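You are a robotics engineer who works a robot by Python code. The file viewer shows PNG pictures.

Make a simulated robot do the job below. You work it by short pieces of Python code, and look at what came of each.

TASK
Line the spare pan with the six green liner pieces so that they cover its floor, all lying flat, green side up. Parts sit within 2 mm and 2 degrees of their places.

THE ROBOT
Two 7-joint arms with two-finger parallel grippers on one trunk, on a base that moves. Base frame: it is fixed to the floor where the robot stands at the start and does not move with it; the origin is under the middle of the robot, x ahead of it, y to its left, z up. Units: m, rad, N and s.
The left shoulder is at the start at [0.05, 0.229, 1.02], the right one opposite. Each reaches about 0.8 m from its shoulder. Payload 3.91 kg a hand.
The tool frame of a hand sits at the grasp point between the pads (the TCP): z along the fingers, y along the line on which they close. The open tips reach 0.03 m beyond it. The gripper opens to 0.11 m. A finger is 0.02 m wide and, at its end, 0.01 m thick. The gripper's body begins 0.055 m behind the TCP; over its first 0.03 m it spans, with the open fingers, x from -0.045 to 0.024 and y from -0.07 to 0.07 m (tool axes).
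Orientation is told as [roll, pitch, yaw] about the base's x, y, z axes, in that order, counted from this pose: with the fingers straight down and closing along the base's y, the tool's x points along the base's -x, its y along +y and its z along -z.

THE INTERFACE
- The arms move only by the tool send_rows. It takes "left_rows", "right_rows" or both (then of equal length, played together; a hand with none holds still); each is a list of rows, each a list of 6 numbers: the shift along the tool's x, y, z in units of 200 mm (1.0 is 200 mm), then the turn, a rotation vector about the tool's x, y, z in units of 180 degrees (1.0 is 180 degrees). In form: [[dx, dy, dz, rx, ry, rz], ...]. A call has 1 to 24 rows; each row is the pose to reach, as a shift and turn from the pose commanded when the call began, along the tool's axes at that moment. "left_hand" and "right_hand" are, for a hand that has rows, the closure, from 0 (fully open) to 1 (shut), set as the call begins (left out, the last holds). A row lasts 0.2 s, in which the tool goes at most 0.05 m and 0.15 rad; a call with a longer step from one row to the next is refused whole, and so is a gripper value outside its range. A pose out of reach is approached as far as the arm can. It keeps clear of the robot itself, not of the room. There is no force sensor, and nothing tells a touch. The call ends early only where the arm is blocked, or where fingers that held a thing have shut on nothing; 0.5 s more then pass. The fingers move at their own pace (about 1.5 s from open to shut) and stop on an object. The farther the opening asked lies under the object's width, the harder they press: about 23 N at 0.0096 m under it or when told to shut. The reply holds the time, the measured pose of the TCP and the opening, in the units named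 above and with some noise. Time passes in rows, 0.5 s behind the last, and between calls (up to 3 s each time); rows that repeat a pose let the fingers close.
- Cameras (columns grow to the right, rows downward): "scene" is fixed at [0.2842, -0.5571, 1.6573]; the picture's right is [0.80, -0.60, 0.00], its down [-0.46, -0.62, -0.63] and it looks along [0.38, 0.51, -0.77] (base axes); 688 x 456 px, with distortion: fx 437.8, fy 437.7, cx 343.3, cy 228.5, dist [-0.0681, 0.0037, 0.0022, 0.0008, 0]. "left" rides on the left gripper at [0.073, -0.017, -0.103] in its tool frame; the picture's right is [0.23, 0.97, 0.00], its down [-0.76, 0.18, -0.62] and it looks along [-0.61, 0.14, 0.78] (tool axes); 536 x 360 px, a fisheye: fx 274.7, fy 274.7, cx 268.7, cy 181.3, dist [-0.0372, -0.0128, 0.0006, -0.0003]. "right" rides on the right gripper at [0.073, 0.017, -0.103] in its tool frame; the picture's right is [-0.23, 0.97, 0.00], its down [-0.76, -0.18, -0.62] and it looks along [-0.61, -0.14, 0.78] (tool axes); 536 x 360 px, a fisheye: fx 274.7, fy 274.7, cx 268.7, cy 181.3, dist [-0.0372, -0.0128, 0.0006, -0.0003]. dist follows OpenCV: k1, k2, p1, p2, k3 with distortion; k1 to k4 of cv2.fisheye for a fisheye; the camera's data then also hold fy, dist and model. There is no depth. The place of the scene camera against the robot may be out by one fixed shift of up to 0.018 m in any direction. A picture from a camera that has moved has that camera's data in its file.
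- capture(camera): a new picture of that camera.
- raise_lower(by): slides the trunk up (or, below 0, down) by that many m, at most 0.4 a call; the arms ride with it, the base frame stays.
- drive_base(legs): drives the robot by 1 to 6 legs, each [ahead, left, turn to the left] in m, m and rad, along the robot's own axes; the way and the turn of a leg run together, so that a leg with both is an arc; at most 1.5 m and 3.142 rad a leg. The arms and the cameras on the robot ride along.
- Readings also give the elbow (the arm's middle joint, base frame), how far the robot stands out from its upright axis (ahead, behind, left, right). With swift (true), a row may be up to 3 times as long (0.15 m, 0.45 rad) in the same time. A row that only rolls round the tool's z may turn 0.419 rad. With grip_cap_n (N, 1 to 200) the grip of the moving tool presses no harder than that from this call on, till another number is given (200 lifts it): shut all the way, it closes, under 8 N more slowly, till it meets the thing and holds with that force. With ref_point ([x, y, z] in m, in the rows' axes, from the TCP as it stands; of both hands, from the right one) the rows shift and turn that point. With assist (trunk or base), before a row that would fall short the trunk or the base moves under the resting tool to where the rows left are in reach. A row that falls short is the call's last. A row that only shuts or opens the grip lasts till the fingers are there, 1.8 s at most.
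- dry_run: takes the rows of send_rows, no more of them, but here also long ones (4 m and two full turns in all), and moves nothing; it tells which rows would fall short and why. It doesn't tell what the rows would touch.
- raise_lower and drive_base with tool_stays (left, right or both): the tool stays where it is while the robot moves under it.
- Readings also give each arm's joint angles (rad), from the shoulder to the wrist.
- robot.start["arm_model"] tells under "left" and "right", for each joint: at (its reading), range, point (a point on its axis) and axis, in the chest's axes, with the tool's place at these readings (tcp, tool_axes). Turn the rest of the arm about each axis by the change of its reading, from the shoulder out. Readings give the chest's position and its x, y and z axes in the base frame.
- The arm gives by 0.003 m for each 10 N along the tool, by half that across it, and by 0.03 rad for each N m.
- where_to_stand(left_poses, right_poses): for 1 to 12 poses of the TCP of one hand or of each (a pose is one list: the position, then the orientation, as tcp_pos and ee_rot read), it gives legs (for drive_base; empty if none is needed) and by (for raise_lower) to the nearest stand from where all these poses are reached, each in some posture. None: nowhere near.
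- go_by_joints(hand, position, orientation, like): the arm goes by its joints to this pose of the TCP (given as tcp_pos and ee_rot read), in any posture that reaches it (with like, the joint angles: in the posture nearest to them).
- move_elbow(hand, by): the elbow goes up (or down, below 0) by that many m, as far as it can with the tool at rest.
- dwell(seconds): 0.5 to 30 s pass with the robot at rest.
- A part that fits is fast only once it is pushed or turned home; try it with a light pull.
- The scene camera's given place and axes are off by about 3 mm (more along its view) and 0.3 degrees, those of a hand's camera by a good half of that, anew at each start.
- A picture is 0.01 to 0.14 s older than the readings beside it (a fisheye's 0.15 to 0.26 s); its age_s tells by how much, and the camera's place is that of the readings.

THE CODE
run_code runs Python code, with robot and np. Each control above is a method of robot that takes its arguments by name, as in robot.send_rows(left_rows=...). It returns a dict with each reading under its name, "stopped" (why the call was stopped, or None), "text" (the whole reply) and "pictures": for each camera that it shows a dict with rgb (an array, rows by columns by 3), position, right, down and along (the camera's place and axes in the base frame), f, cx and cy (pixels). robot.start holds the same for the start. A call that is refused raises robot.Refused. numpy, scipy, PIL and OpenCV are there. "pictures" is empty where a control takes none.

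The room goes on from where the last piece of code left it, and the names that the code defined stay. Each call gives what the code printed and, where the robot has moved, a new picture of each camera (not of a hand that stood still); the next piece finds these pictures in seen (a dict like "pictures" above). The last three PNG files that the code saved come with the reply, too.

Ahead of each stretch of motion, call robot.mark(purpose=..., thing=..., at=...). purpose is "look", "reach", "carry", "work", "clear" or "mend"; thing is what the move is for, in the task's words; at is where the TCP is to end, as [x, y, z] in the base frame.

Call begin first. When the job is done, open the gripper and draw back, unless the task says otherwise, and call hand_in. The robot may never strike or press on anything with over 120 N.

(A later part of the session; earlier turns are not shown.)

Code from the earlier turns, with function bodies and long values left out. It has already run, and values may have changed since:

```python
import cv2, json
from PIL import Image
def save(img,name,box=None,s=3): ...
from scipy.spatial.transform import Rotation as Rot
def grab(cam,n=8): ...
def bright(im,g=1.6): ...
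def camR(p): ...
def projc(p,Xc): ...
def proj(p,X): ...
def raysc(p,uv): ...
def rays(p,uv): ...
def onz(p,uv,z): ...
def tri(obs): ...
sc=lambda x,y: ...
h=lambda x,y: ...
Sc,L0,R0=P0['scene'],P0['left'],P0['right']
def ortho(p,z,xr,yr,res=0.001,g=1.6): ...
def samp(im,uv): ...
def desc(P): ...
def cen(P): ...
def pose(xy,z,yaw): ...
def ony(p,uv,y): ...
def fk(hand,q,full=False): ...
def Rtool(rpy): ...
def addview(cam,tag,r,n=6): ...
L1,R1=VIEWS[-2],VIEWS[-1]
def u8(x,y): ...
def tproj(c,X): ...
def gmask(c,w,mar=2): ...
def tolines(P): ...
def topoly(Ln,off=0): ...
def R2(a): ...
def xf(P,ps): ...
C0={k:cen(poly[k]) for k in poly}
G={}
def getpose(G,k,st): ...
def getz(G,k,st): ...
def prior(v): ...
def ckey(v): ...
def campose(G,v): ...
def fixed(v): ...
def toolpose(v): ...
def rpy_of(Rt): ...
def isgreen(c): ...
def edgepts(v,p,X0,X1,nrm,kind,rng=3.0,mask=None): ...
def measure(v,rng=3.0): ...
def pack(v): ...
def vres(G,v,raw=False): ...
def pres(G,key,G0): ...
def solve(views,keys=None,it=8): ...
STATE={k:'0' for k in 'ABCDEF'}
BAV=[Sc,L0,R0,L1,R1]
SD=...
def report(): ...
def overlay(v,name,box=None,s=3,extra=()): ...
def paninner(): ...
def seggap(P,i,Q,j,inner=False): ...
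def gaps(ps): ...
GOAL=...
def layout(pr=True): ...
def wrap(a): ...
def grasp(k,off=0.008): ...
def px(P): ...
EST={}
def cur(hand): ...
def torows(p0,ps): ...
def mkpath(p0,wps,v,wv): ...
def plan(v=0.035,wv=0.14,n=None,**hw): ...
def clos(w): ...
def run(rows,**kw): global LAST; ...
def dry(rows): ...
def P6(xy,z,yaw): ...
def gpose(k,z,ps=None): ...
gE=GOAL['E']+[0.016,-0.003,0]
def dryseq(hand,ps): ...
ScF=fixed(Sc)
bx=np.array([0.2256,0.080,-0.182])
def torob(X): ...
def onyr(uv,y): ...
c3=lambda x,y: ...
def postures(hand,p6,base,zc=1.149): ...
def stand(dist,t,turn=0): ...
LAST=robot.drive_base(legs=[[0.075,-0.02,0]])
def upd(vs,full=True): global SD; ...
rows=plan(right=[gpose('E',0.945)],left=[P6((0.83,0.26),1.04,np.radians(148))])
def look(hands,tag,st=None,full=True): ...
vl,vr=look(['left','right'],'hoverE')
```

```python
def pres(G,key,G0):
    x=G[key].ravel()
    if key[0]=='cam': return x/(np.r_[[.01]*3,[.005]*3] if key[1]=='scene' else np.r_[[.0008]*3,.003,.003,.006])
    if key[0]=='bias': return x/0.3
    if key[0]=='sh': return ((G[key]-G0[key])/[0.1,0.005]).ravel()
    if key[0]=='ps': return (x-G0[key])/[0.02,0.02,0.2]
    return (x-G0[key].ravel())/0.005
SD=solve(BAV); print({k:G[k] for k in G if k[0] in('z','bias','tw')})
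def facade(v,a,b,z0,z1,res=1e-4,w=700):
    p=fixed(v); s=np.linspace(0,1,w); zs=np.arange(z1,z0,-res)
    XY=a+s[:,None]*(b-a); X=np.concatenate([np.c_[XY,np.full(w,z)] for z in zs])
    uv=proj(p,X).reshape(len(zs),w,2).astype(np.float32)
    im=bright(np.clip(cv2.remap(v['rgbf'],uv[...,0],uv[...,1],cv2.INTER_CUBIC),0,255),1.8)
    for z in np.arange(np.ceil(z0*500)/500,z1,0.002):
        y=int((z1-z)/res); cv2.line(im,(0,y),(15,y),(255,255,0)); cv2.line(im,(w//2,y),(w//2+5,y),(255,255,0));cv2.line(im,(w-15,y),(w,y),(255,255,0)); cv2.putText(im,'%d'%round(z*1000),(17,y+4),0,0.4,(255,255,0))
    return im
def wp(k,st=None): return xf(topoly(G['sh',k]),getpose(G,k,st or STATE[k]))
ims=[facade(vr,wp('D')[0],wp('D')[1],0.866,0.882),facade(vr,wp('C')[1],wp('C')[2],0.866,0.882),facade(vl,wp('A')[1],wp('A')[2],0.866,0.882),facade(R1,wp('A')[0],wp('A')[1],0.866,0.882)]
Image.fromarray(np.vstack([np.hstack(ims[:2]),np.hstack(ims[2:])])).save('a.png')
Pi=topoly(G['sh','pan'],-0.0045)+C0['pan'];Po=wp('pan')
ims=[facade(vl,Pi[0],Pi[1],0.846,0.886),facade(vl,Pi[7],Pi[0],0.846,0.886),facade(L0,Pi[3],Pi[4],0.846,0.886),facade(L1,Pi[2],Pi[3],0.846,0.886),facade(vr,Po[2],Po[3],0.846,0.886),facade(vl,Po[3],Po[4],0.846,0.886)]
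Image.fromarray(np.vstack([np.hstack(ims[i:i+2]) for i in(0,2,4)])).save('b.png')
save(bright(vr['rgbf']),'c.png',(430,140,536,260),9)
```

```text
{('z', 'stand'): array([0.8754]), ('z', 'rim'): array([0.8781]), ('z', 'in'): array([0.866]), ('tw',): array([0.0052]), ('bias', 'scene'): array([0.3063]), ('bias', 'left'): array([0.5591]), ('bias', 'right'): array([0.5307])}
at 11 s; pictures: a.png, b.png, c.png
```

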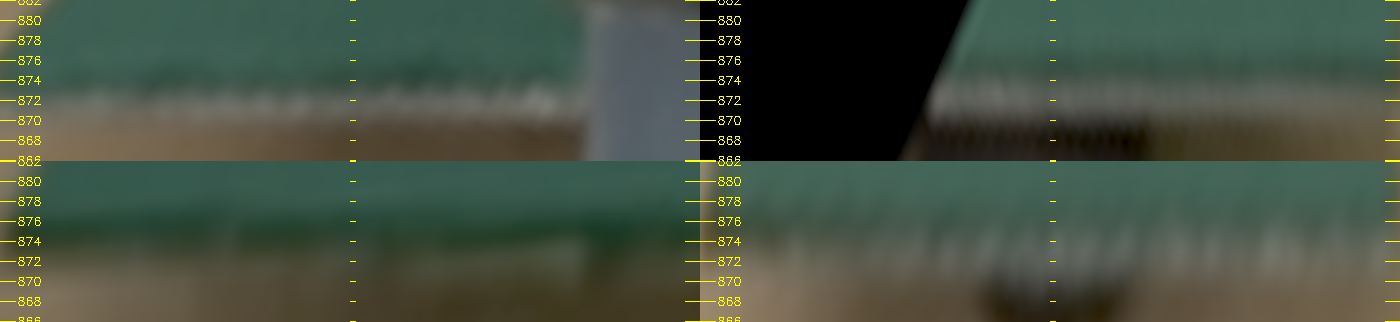

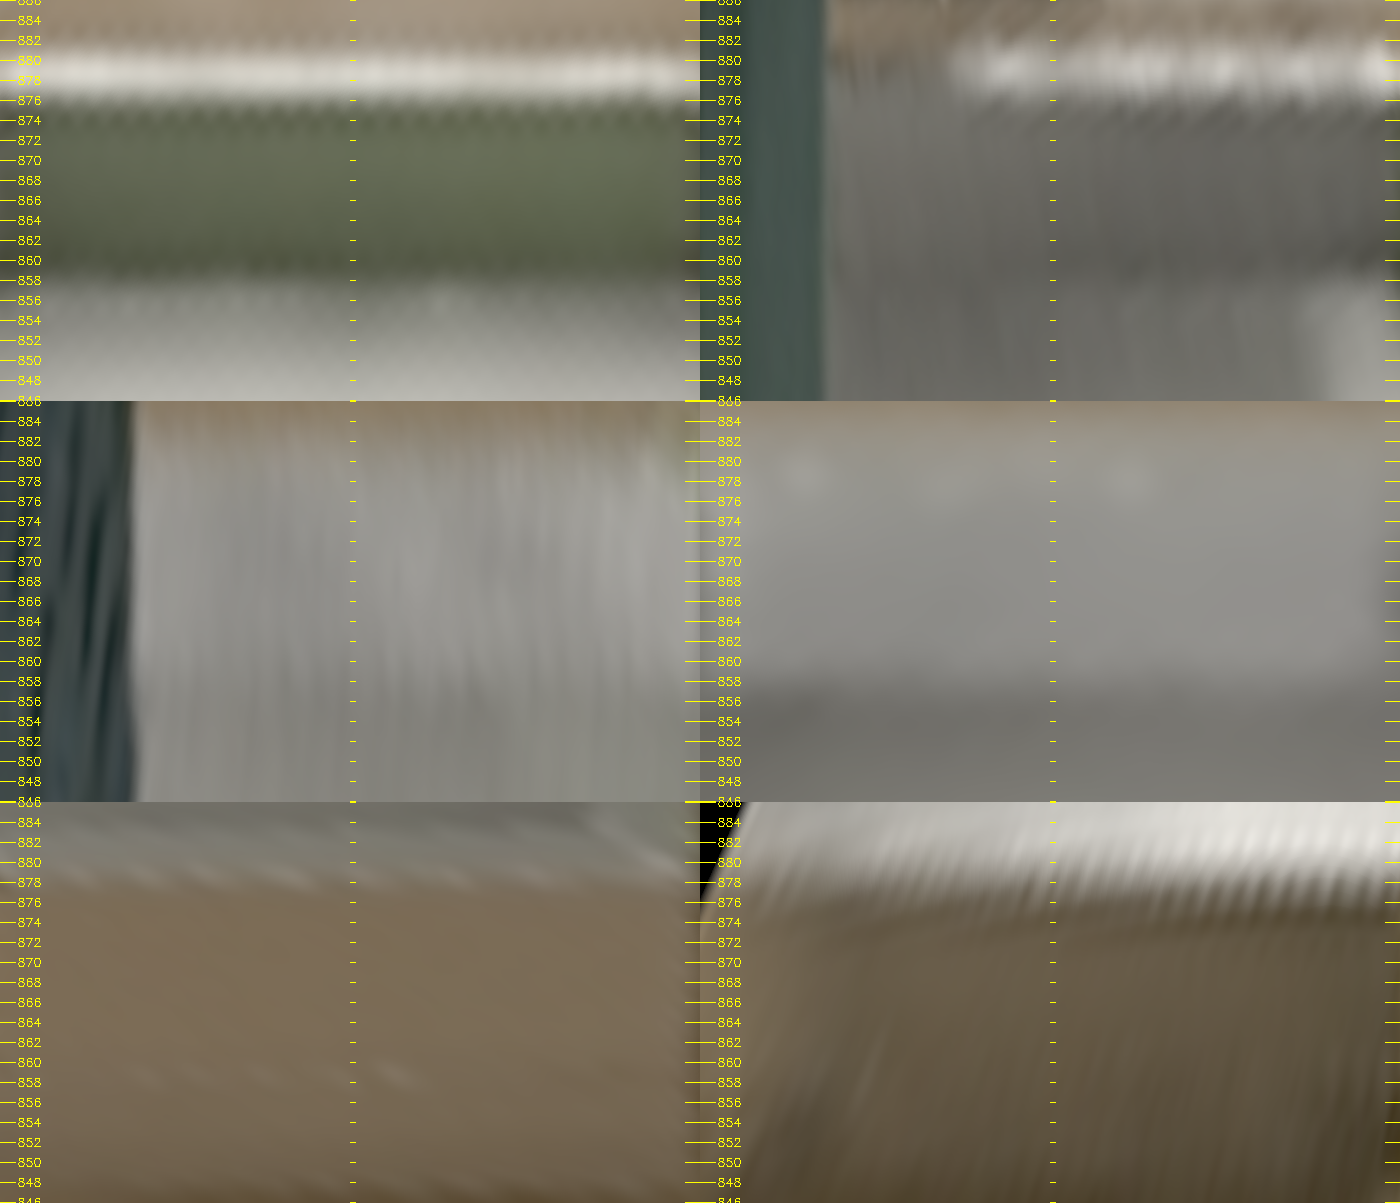

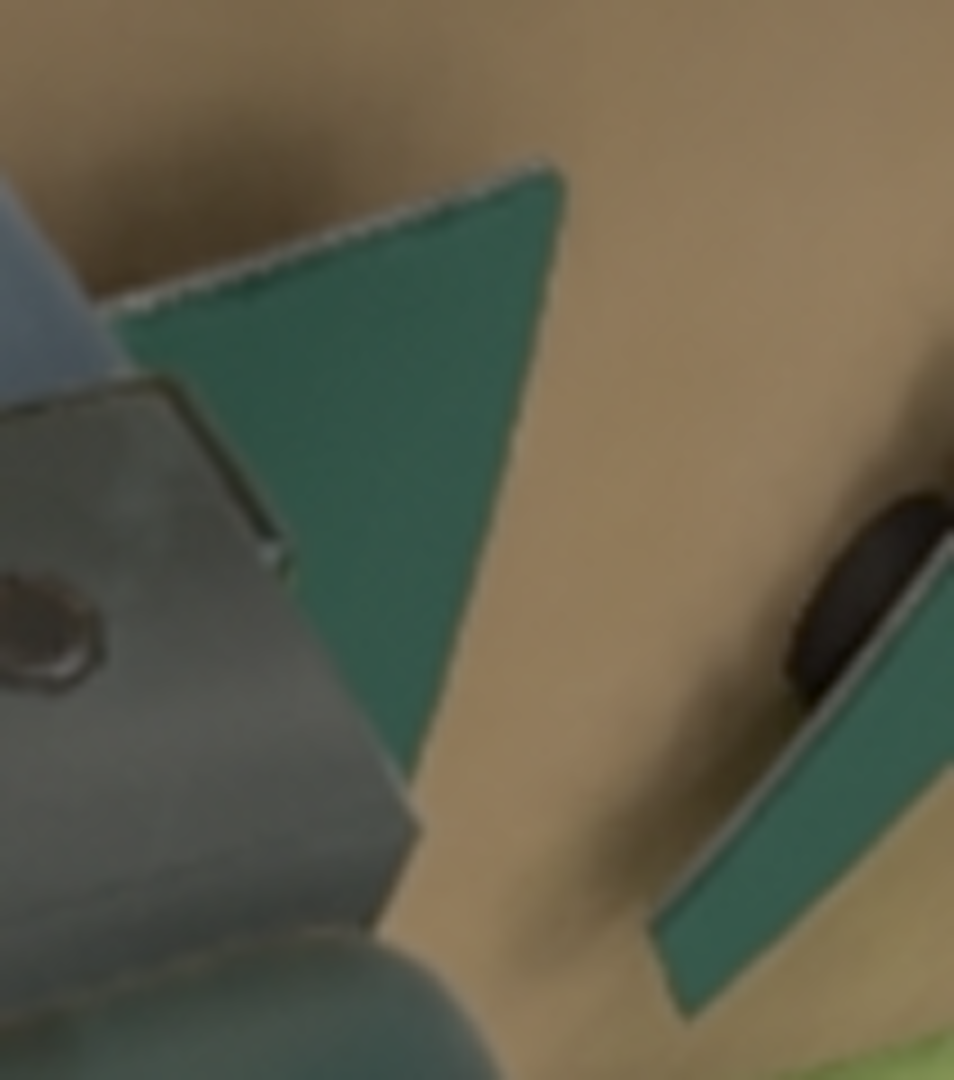

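```python
G['tg',]=np.array([0.001]);G['bias','pan']=np.zeros(1)
def vres(G,v,raw=True):
    t,R=campose(G,v); out=[]
    for (k,st,kind),ii,ray,dn,w in v['gr']:
        ps=getpose(G,k,st); z=getz(G,k,st); Ln=G['sh',k][ii]
        nx,ny=np.cos(Ln[:,0]+ps[2]),np.sin(Ln[:,0]+ps[2])
        d=ray@R.T
        if kind=='plate': z=z-G['tg',][0]*((d[:,0]*nx+d[:,1]*ny)<0)
        X=t[:2]+d[:,:2]*((z-t[2])/d[:,2])[:,None]-ps[:2]
        e=X[:,0]*nx+X[:,1]*ny-Ln[:,1]+(G['tw',][0] if kind=='in' else 0)
        out.append(e*dn-(G['bias',v['cam']][0] if kind=='plate' else G['bias','pan'][0]*(1 if kind=='out' else -1)))
    return np.concatenate(out) if out else np.zeros(0)
def solve(views,keys=None,it=8):
    for v in views: campose(G,v)
    def deps(v):
        s={ckey(v),('bias',v['cam']),('tg',),('bias','pan')}
        for (k,st,kind),*_ in v['gr']:
            s.add(('sh',k)); s.add(('z','rim' if k=='pan' else 'stand' if st=='0' else 'in'))
            if st!='0': s.add(('ps',k,st))
            if kind=='in': s.add(('tw',))
        return s
    D=[deps(v) for v in views]
    if keys is None: keys=sorted(set().union(*D))
    G0={k:G[k].copy() for k in keys}; ix={};n=0
    for k in keys: ix[k]=np.arange(n,n+G[k].size); n+=G[k].size
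    for _ in range(it):
        Hh=np.zeros((n,n));b=np.zeros(n)
        for f,ks in [((lambda v=v:vres(G,v,True)*np.concatenate([g[4] for g in v['gr']])/0.15),[k for k in keys if k in d]) for v,d in zip(views,D) if v['gr']]+[((lambda k=k:pres(G,k,G0)),(k,)) for k in keys]:
            if not ks: continue
            r0=f();J=[];I=[]
            for k in ks:
                a=G[k].reshape(-1)
                for j in range(a.size):
                    a[j]+=1e-7;J.append((f()-r0)/1e-7);a[j]-=1e-7;I.append(ix[k][j])
            J=np.array(J).T; wt=1/(1+r0**2/(4 if _>2 else 100)) if isinstance(ks,list) else np.ones(len(r0))
            Hh[np.ix_(I,I)]+=J.T@(J*wt[:,None]); b[I]+=J.T@(r0*wt)
        dx=-np.linalg.solve(Hh,b)
        for k in keys: G[k]+=dx[ix[k]].reshape(G[k].shape)
    sd=np.sqrt(np.diag(np.linalg.inv(Hh)))
    return {k:sd[ix[k]] for k in keys}
for it in range(2):
    for v in BAV: measure(v,1.75)
    SD=solve(BAV)
report(); print(G['tg',],SD['tg',]); layout()
print(toolpose(vr)[0],rpy_of(toolpose(vr)[1]),SD[ckey(vr)])
ims=[facade(vr,wp('D')[0],wp('D')[1],0.866,0.882),facade(vr,wp('C')[1],wp('C')[2],0.866,0.882),facade(vl,wp('A')[1],wp('A')[2],0.866,0.882),facade(R1,wp('A')[0],wp('A')[1],0.866,0.882)]
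Image.fromarray(np.vstack([np.hstack(ims[:2]),np.hstack(ims[2:])])).save('a.png')
```

```text
('z', 'stand') [0.8762] [0.0005]
('z', 'rim') [0.8777] [0.0005]
('z', 'in') [0.866] None
('tw',) [0.0054] [0.0002]
('bias', 'scene') [-0.0113] [0.0564]
('bias', 'left') [0.1385] [0.0665]
('bias', 'right') [0.0795] [0.0642]
('bias', 'pan') [-0.079] [0.0721]
scene start 175 mad px 0.08 [-3.5 -9.4 -0.3 -1.7 -4.   2.7]
left start 81 mad px 0.06 [ 0.1  0.  -0.   3.1  0.4  2. ]
right start 55 mad px 0.13 [ 0.6 -0.1 -0.6  0.3 -0.  -0.3]
left stand1 122 mad px 0.07 [-0.9 -0.   0.6  3.6 -0.6  1.7]
right stand1 132 mad px 0.07 [-0.4  0.3  0.9  2.2  1.8  1.8]
left stand2 115 mad px 0.07 [-0.5 -0.4  0.1  2.7 -0.2  2.3]
right stand2 128 mad px 0.08 [-0.1  1.2  0.6  1.9  1.5  1.8]
left hoverE 104 mad px 0.06 [ 0.2 -1.  -1.4  4.7 -1.8 -0.1]
right hoverE 63 mad px 0.06 [  0.9  -0.   -0.2  -0.1   1.3 -10.6]
A len [144.7  70.2  39.1 104.3  64.1] ang [ 95.4  75.1 140.2 129.9  99.3] dir [ -39.6   65.3  105.   155.2 -124.2] area 107.2
B len [ 46.8  77.1  57.8  61.8 137.5] ang [ 74.6 129.9 140.1 104.6  90.7] dir [ -59.6   -9.6   30.3  105.7 -165. ] area 84.1
C len [ 96.4 140.1  55.4 153.4] ang [ 80.2  83.4 109.1  87.3] dir [-119.5  -22.9   48.   140.7] area 109.6
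D len [ 81.4 156.3  69.4 136.5] ang [ 90.3  84.4  79.7 105.6] dir [ -75.2   20.5  120.7 -164.9] area 109.0
E len [ 56.9  53.   96.4  67.4 145.3] ang [ 78.7 138.2 131.1  99.9  92.1] dir [ -75.4  -33.6   15.4   95.4 -176.7] area 105.7
F len [141.1  11.1  80.7  66.7  88.6] ang [ 71.6  92.5 141.5 132.6 101.7] dir [-73.1  14.4  52.9 100.3 178.6] area 85.6
pan len [ 82.9 134.4  43.7 220.4  86.5 129.5  58.2 220.6] ang [129.9 140.1 140.2 129.8 137.5 132.6 138.6 131.3] dir [ -49.5   -9.6   30.2   80.4  123.   170.4 -148.3  -99.5] area 674.3
[0.0029] [0.0003]
wall gap, joint gap mm [1.0573 1.4203] rms 0.258
A [ 0.6719 -0.0949] -74.83
B [ 0.5556 -0.0953] -39.8
C [0.6773 0.0246] -160.0
D [ 0.5869 -0.0344] 140.23
E [0.5801 0.0935] -114.67
F [0.6664 0.0977] 70.06
[ 0.7536 -0.3585  0.9436] [0.0001 0.0043 0.1574] [0.0005 0.0005 0.0004 0.0012 0.0014 0.0013]
at 11 s; pictures: a.png
```

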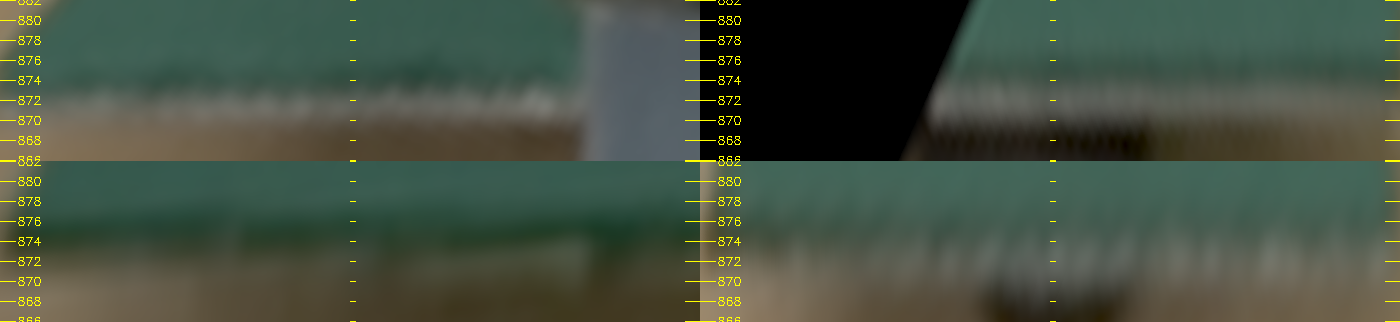

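```python
def setest(v):
    t,Rt=toolpose(v); EST[v['cam']]=np.r_[t,rpy_of(Rt)]; return EST[v['cam']]
setest(vr)
tg=gpose('E',G['z','stand'][0]-0.0053+0.03); tg[5]=cur('right')[5]; print(tg)
robot.mark(purpose='reach',thing='green liner piece (near left corner)',at=tg[:3].tolist())
run(plan(right=[tg],v=0.018),right_hand=clos(0.093))
vr,=look(['right'],'atE'); print(G['z','stand'])
save(bright(vr['rgbf']),'c.png',(140,0,420,220),5)
```

```text
[ 0.7543 -0.3582  0.9009  0.      0.      0.1574]
t 11.7 stopped None chest [0.296, 0.0463, 1.1484]
right [0.7543, -0.3579, 0.9] [0.003, -0.006, 0.167] 0.0929 [1.655, 0.869, -1.881, 1.445, -1.485, 1.326, -2.932] elbow [0.4756, -0.4453, 1.1617]
right tool by vision [ 0.755  -0.3584  0.9038] [-0.0003 -0.0079  0.1673] corr [ 0.4 -0.2  3.6 -2.9 -2.5  0.3]
[0.8752]
at 12 s; pictures: scene, right, c.png
```

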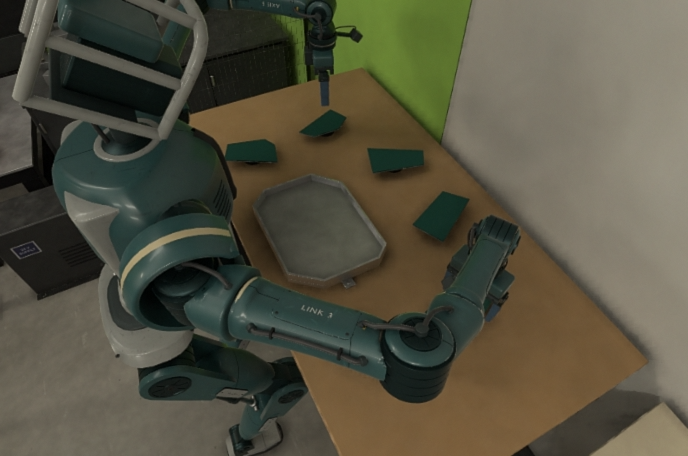

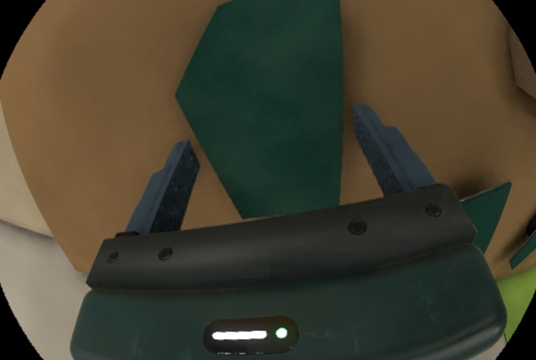

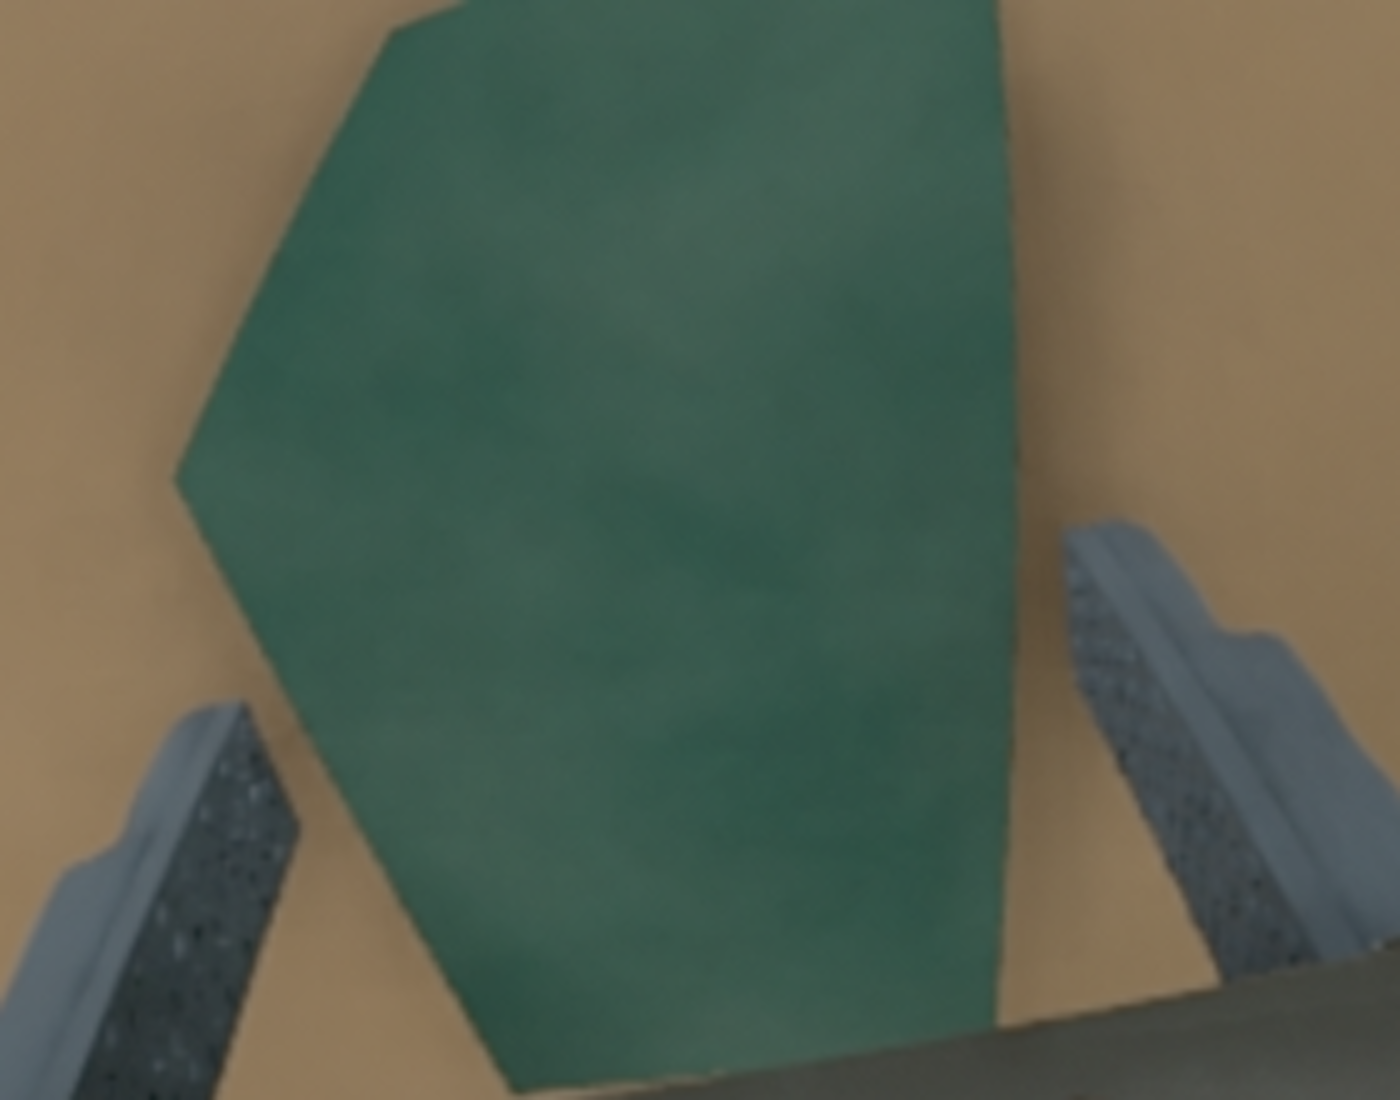

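```python
def showres(v):
    e=vres(G,v); n=0
    for key,ii,*_ in v['gr']:
        for i in np.unique(ii): print(key,i,e[n:n+len(ii)][ii==i].round(2))
        n+=len(ii)
showres(BAV[-2]);print();showres(vr); report()
overlay(vr,'a.png',(0,0,536,280),3);overlay(BAV[-2],'b.png',(0,0,536,280),3)
```

```text
('C', '0', 'plate') 1 [-0.17 -0.25 -0.12 -0.14 -0.15 -0.01]
('C', '0', 'plate') 2 [0.26]
('C', '0', 'plate') 3 [-0.04  0.   -0.05  0.01 -0.04]
('E', '0', 'plate') 0 [0.09]
('E', '0', 'plate') 1 [ 0.11 -0.07  0.01 -0.03 -0.08  0.04  0.05  0.  ]
('E', '0', 'plate') 2 [-0.02  0.   -0.05  0.06  0.02 -0.07 -0.04 -0.  ]
('E', '0', 'plate') 3 [-0.04  0.03  0.09  0.04  0.05  0.04 -0.01 -0.02]
('E', '0', 'plate') 4 [-0.07  0.1  -0.07 -0.18  0.14 -0.14  0.05  0.08]
('pan', '0', 'out') 2 [ 0.13 -0.1   0.18  0.3   0.2   0.14  0.1 ]
('pan', '0', 'out') 3 [0.01 0.01 0.07]
('pan', '0', 'in') 2 [-0.07  0.07 -0.07  0.02  0.02]
('pan', '0', 'in') 3 [-0.11 -0.14]

('C', '0', 'plate') 1 [-0.08 -0.08 -0.02]
('C', '0', 'plate') 2 [0.16]
('C', '0', 'plate') 3 [ 0.02 -0.01  0.01]
('D', '0', 'plate') 3 [-0.01 -0.04  0.    0.   -0.03  0.02  0.    0.02]
('E', '0', 'plate') 1 [ 0.04 -0.03  0.03 -0.05 -0.03 -0.01 -0.03  0.07]
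('E', '0', 'plate') 2 [-0.09 -0.08 -0.02  0.14  0.02  0.04 -0.07 -0.04]
('E', '0', 'plate') 4 [-0.04 -0.04  0.12  0.03 -0.11  0.11 -0.02 -0.15]
('z', 'stand') [0.8752] [0.0005]
('z', 'rim') [0.8768] [0.0005]
('z', 'in') [0.866] None
('tw',) [0.0054] [0.0002]
('bias', 'scene') [0.0397] [0.0577]
('bias', 'left') [0.1959] [0.068]
('bias', 'right') [0.132] [0.0665]
('bias', 'pan') [-0.0678] [0.0723]
scene start 175 mad px 0.08 [ -4.1 -10.   -1.1  -1.1  -4.2   2.4]
left start 80 mad px 0.06 [-0.   0.3 -0.2  3.4  1.1  1.7]
right start 55 mad px 0.13 [ 0.4 -0.2 -0.7  0.7  1.  -0.4]
left stand1 122 mad px 0.07 [-1.   0.2  0.2  3.8 -0.4  1.1]
right stand1 131 mad px 0.07 [-0.5  0.3  0.4  2.6  2.3  1.4]
left stand2 114 mad px 0.07 [-0.5 -0.3 -0.3  3.1  0.   1.8]
right stand2 128 mad px 0.08 [-0.2  1.   0.1  2.4  1.9  1.4]
left hoverE 100 mad px 0.06 [ 0.5 -0.6 -1.9  4.6 -2.1 -0.9]
right hoverE 62 mad px 0.07 [  0.8  -0.4  -1.2   1.    1.7 -10.7]
right atE 39 mad px 0.03 [ 0.4 -0.2  3.6 -2.9 -2.5  0.3]
A len [144.7  70.1  39.  104.3  64.1] ang [ 95.4  75.2 140.1 130.   99.3] dir [ -39.6   65.2  105.1  155.1 -124.2] area 107.1
B len [ 46.7  77.2  57.8  61.8 137.6] ang [ 74.6 129.9 140.  104.8  90.6] dir [ -59.7   -9.6   30.3  105.6 -165.1] area 84.2
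C len [ 96.5 140.1  55.3 153.3] ang [ 80.2  83.3 109.2  87.3] dir [-119.5  -22.8   47.9  140.6] area 109.4
D len [ 81.4 156.3  69.2 136.6] ang [ 90.2  84.4  79.8 105.6] dir [ -75.2   20.5  120.7 -165. ] area 108.8
E len [ 56.9  52.8  96.2  67.3 145.2] ang [ 78.6 138.3 131.1 100.   92.1] dir [ -75.3  -33.6   15.3   95.4 -176.7] area 105.3
F len [141.   11.   80.7  66.6  88.5] ang [ 71.6  92.6 141.4 132.6 101.8] dir [-73.1  14.3  52.9 100.3 178.5] area 85.4
pan len [ 82.9 134.5  43.7 220.6  86.6 129.6  58.2 220.9] ang [129.9 140.1 140.2 129.8 137.5 132.6 138.6 131.3] dir [ -49.5   -9.6   30.2   80.4  122.9  170.3 -148.3  -99.6] area 675.5
at 12 s; pictures: a.png, b.png
```

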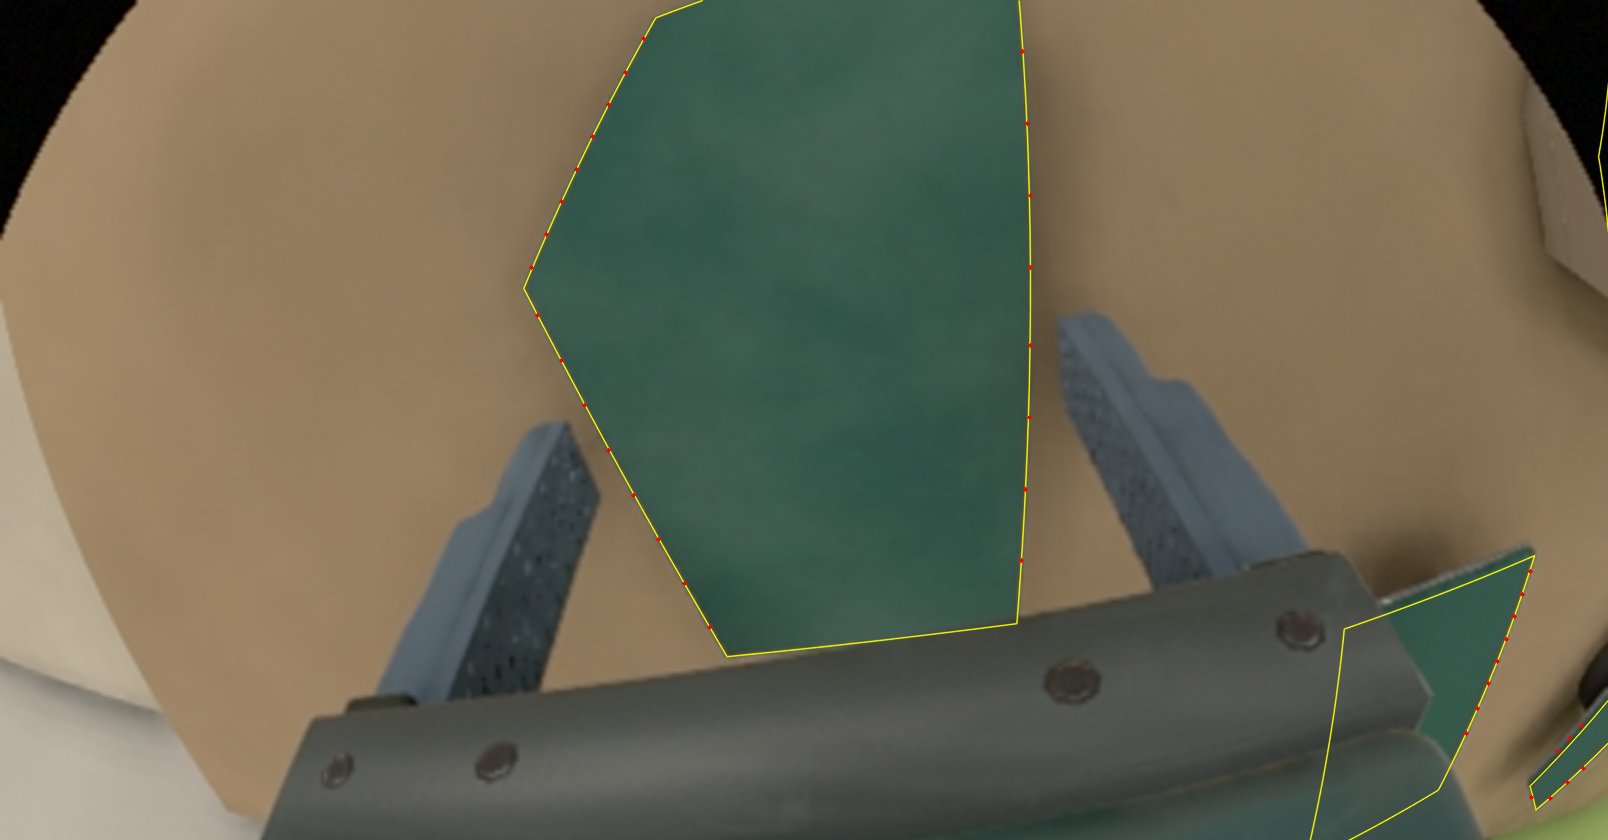

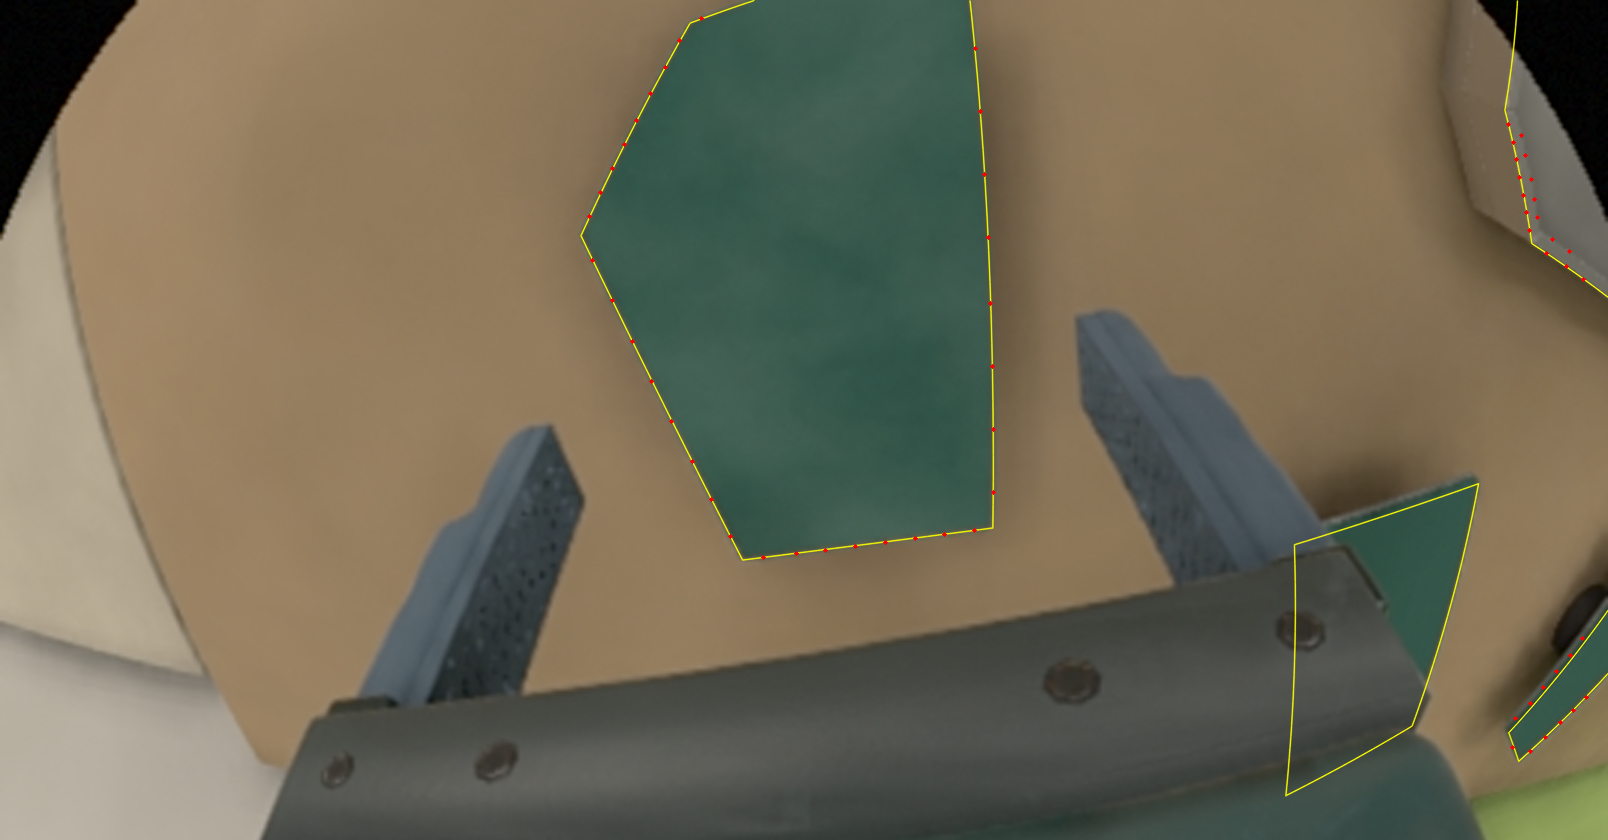

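```python
for i in range(6):
    rr=robot.capture(camera='right'); p=rr['pictures']['right']
    print({k:v for k,v in rr.items() if k not in('pictures',)},p['age_s'],p['position'],np.abs(cv2.GaussianBlur(p['rgb']-vr['rgbf'],(0,0),1)).max())
print(vr['age_s'],vr['position'],seen['right']['age_s'],seen['right']['position'])
BAV.remove(vr) if False else BAV.pop()
vr,=look(['right'],'atE2'); print(G['z','stand'])
```

```text
{'stopped': None, 'text': 'taken', 'taken': ''} 0.192 [ 0.6812 -0.3537  1.0046] 3.111083
{'stopped': None, 'text': 'taken', 'taken': ''} 0.192 [ 0.6812 -0.3537  1.0046] 6.8031588
{'stopped': None, 'text': 'taken', 'taken': ''} 0.192 [ 0.6812 -0.3537  1.0046] 10.181981
{'stopped': None, 'text': 'taken', 'taken': ''} 0.192 [ 0.6812 -0.3537  1.0046] 3.0236807
{'stopped': None, 'text': 'taken', 'taken': ''} 0.192 [ 0.6812 -0.3537  1.0046] 8.3350525
{'stopped': None, 'text': 'taken', 'taken': ''} 0.192 [ 0.6812 -0.3537  1.0046] 8.055657
0.192 [ 0.6812 -0.3537  1.0046] 0.192 [ 0.6812 -0.3537  1.0046]
right tool by vision [ 0.755  -0.3584  0.9037] [-0.0003 -0.0078  0.1672] corr [ 0.4 -0.2  3.6 -2.9 -2.4  0.1]
[0.8752]
at 12 s; pictures: none, as the robot has not moved
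```

```python
BAV.pop()
LAST=robot.dwell(seconds=0.5); print(LAST['time'],LAST['right_tcp_pos'],LAST['right_ee_rot'],LAST['left_tcp_pos'],LAST['left_ee_rot'])
BAV[:]=[v for v in BAV if not(v['cam']=='left' and v['tag']=='hoverE')]
vl,vr=look(['left','right'],'atE3'); report(); print(G['tg',])
```

```text
12.2 [0.7547, -0.357, 0.9007] [0.002, -0.008, 0.166] [0.8298, 0.2588, 1.0407] [-0.002, 0.001, 2.582]
left tool by vision [0.8307 0.2586 1.0394] [-0.002   0.0009  2.5824] corr [ 0.9 -0.2 -1.3  0.   0.1  0.4]
right tool by vision [ 0.7547 -0.3576  0.9011] [-0.0003 -0.0076  0.168 ] corr [-0.  -0.5  0.4 -2.3  0.   2. ]
('z', 'stand') [0.8767] [0.0005]
('z', 'rim') [0.8782] [0.0005]
('z', 'in') [0.866] None
('tw',) [0.0055] [0.0002]
('bias', 'scene') [0.0203] [0.057]
('bias', 'left') [0.1723] [0.0673]
('bias', 'right') [0.1139] [0.0656]
('bias', 'pan') [-0.0919] [0.0722]
scene start 176 mad px 0.08 [-3.3 -8.7 -1.2 -1.7 -4.1  2.7]
left start 80 mad px 0.06 [ 0.3 -0.  -0.1  2.7  0.4  1.8]
right start 55 mad px 0.14 [ 0.7 -0.1 -0.7  0.3 -0.3 -0.3]
left stand1 121 mad px 0.07 [-1.1 -0.2  0.4  3.2 -0.6  1.5]
right stand1 132 mad px 0.07 [-0.3  0.4  0.8  2.2  2.   1.7]
left stand2 114 mad px 0.07 [-0.7 -0.6 -0.   2.5  0.1  2.2]
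right stand2 128 mad px 0.08 [-0.2  1.2  0.5  1.9  1.7  1.8]
right hoverE 62 mad px 0.06 [  0.6   0.2  -0.    0.5   1.5 -10.4]
left atE3 100 mad px 0.08 [ 0.9 -0.2 -1.3  0.   0.1  0.4]
right atE3 39 mad px 0.03 [-0.  -0.5  0.4 -2.3  0.   2. ]
A len [144.4  70.   38.8 104.   63.9] ang [ 95.4  75.  140.4 129.9  99.3] dir [ -39.6   65.4  105.   155.1 -124.2] area 106.5
B len [ 46.5  77.1  57.   61.7 137.2] ang [ 74.6 130.  139.8 105.4  90.2] dir [ -59.6   -9.7   30.6  105.2 -165. ] area 83.5
C len [ 96.2 139.7  55.1 153. ] ang [ 80.1  83.4 109.2  87.3] dir [-119.5  -22.8   48.   140.7] area 108.9
D len [ 81.2 155.9  69.2 136.2] ang [ 90.2  84.4  79.7 105.6] dir [ -75.1   20.5  120.7 -164.9] area 108.4
E len [ 56.8  52.7  96.1  67.2 144.9] ang [ 78.6 138.3 131.1 100.   92.1] dir [ -75.3  -33.6   15.4   95.4 -176.7] area 105.0
F len [140.7  10.9  80.6  66.5  88.3] ang [ 71.6  92.9 141.1 132.6 101.8] dir [-73.1  14.   52.9 100.3 178.5] area 85.1
pan len [ 82.8 134.2  43.6 220.1  86.3 129.3  58.1 220.3] ang [129.9 140.1 140.2 129.8 137.5 132.6 138.6 131.3] dir [ -49.5   -9.6   30.2   80.4  123.   170.3 -148.3  -99.5] area 672.5
[0.0028]
at 12 s; pictures: scene
```

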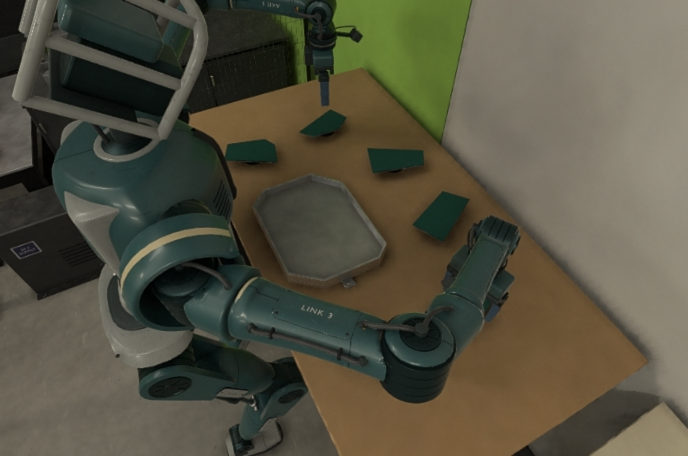

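```python
def fprofile(v,x):
    ys=np.arange(-0.085,0.085,1e-4); zs=np.arange(-0.02,0.04,1e-4); Y,Z=np.meshgrid(ys,zs)
    uv=tproj(v['cam'],np.c_[np.full(Y.size,x),Y.ravel(),Z.ravel()]).reshape(Y.shape+(2,)).astype(np.float32)
    im=bright(np.clip(cv2.remap(v['rgbf'],uv[...,0],uv[...,1],cv2.INTER_CUBIC),0,255),1.8)
    for z in(0.03,0.02,0.01,0): cv2.line(im,(0,int((z+.02)*1e4)),(1700,int((z+.02)*1e4)),(255,255,0))
    for s in(-1,1):
        for t in(0,.01,.02): x_=int((s*(v['w']/2+t)+.085)*1e4); cv2.line(im,(x_,0),(x_,600),(255,255,0))
    return im
Image.fromarray(np.vstack([fprofile(vr,0.0095),fprofile(vl,0.0095)])).save('a.png')
p=setest(vr); tg=p.copy(); tg[3:5]=0
robot.mark(purpose='reach',thing='green liner piece (near left corner)',at=tg[:3].tolist())
def hold(rows,n): return {k:v+[v[-1]]*n for k,v in rows.items()}
run(hold(plan(right=[tg],n=1),4),right_hand=1.0,grip_cap_n=16)
vh=addview('right','gripE',LAST)
save(bright(vh['rgbf']),'c.png',(140,0,420,220),5)
```

```text
t 13.3 stopped None chest [0.2959, 0.0466, 1.1484]
right [0.7552, -0.3568, 0.9011] [0.002, 0.004, 0.167] 0.081 [1.655, 0.862, -1.881, 1.435, -1.478, 1.337, -2.937] elbow [0.476, -0.4445, 1.1605]
at 13 s; pictures: scene, right, a.png, c.png
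```

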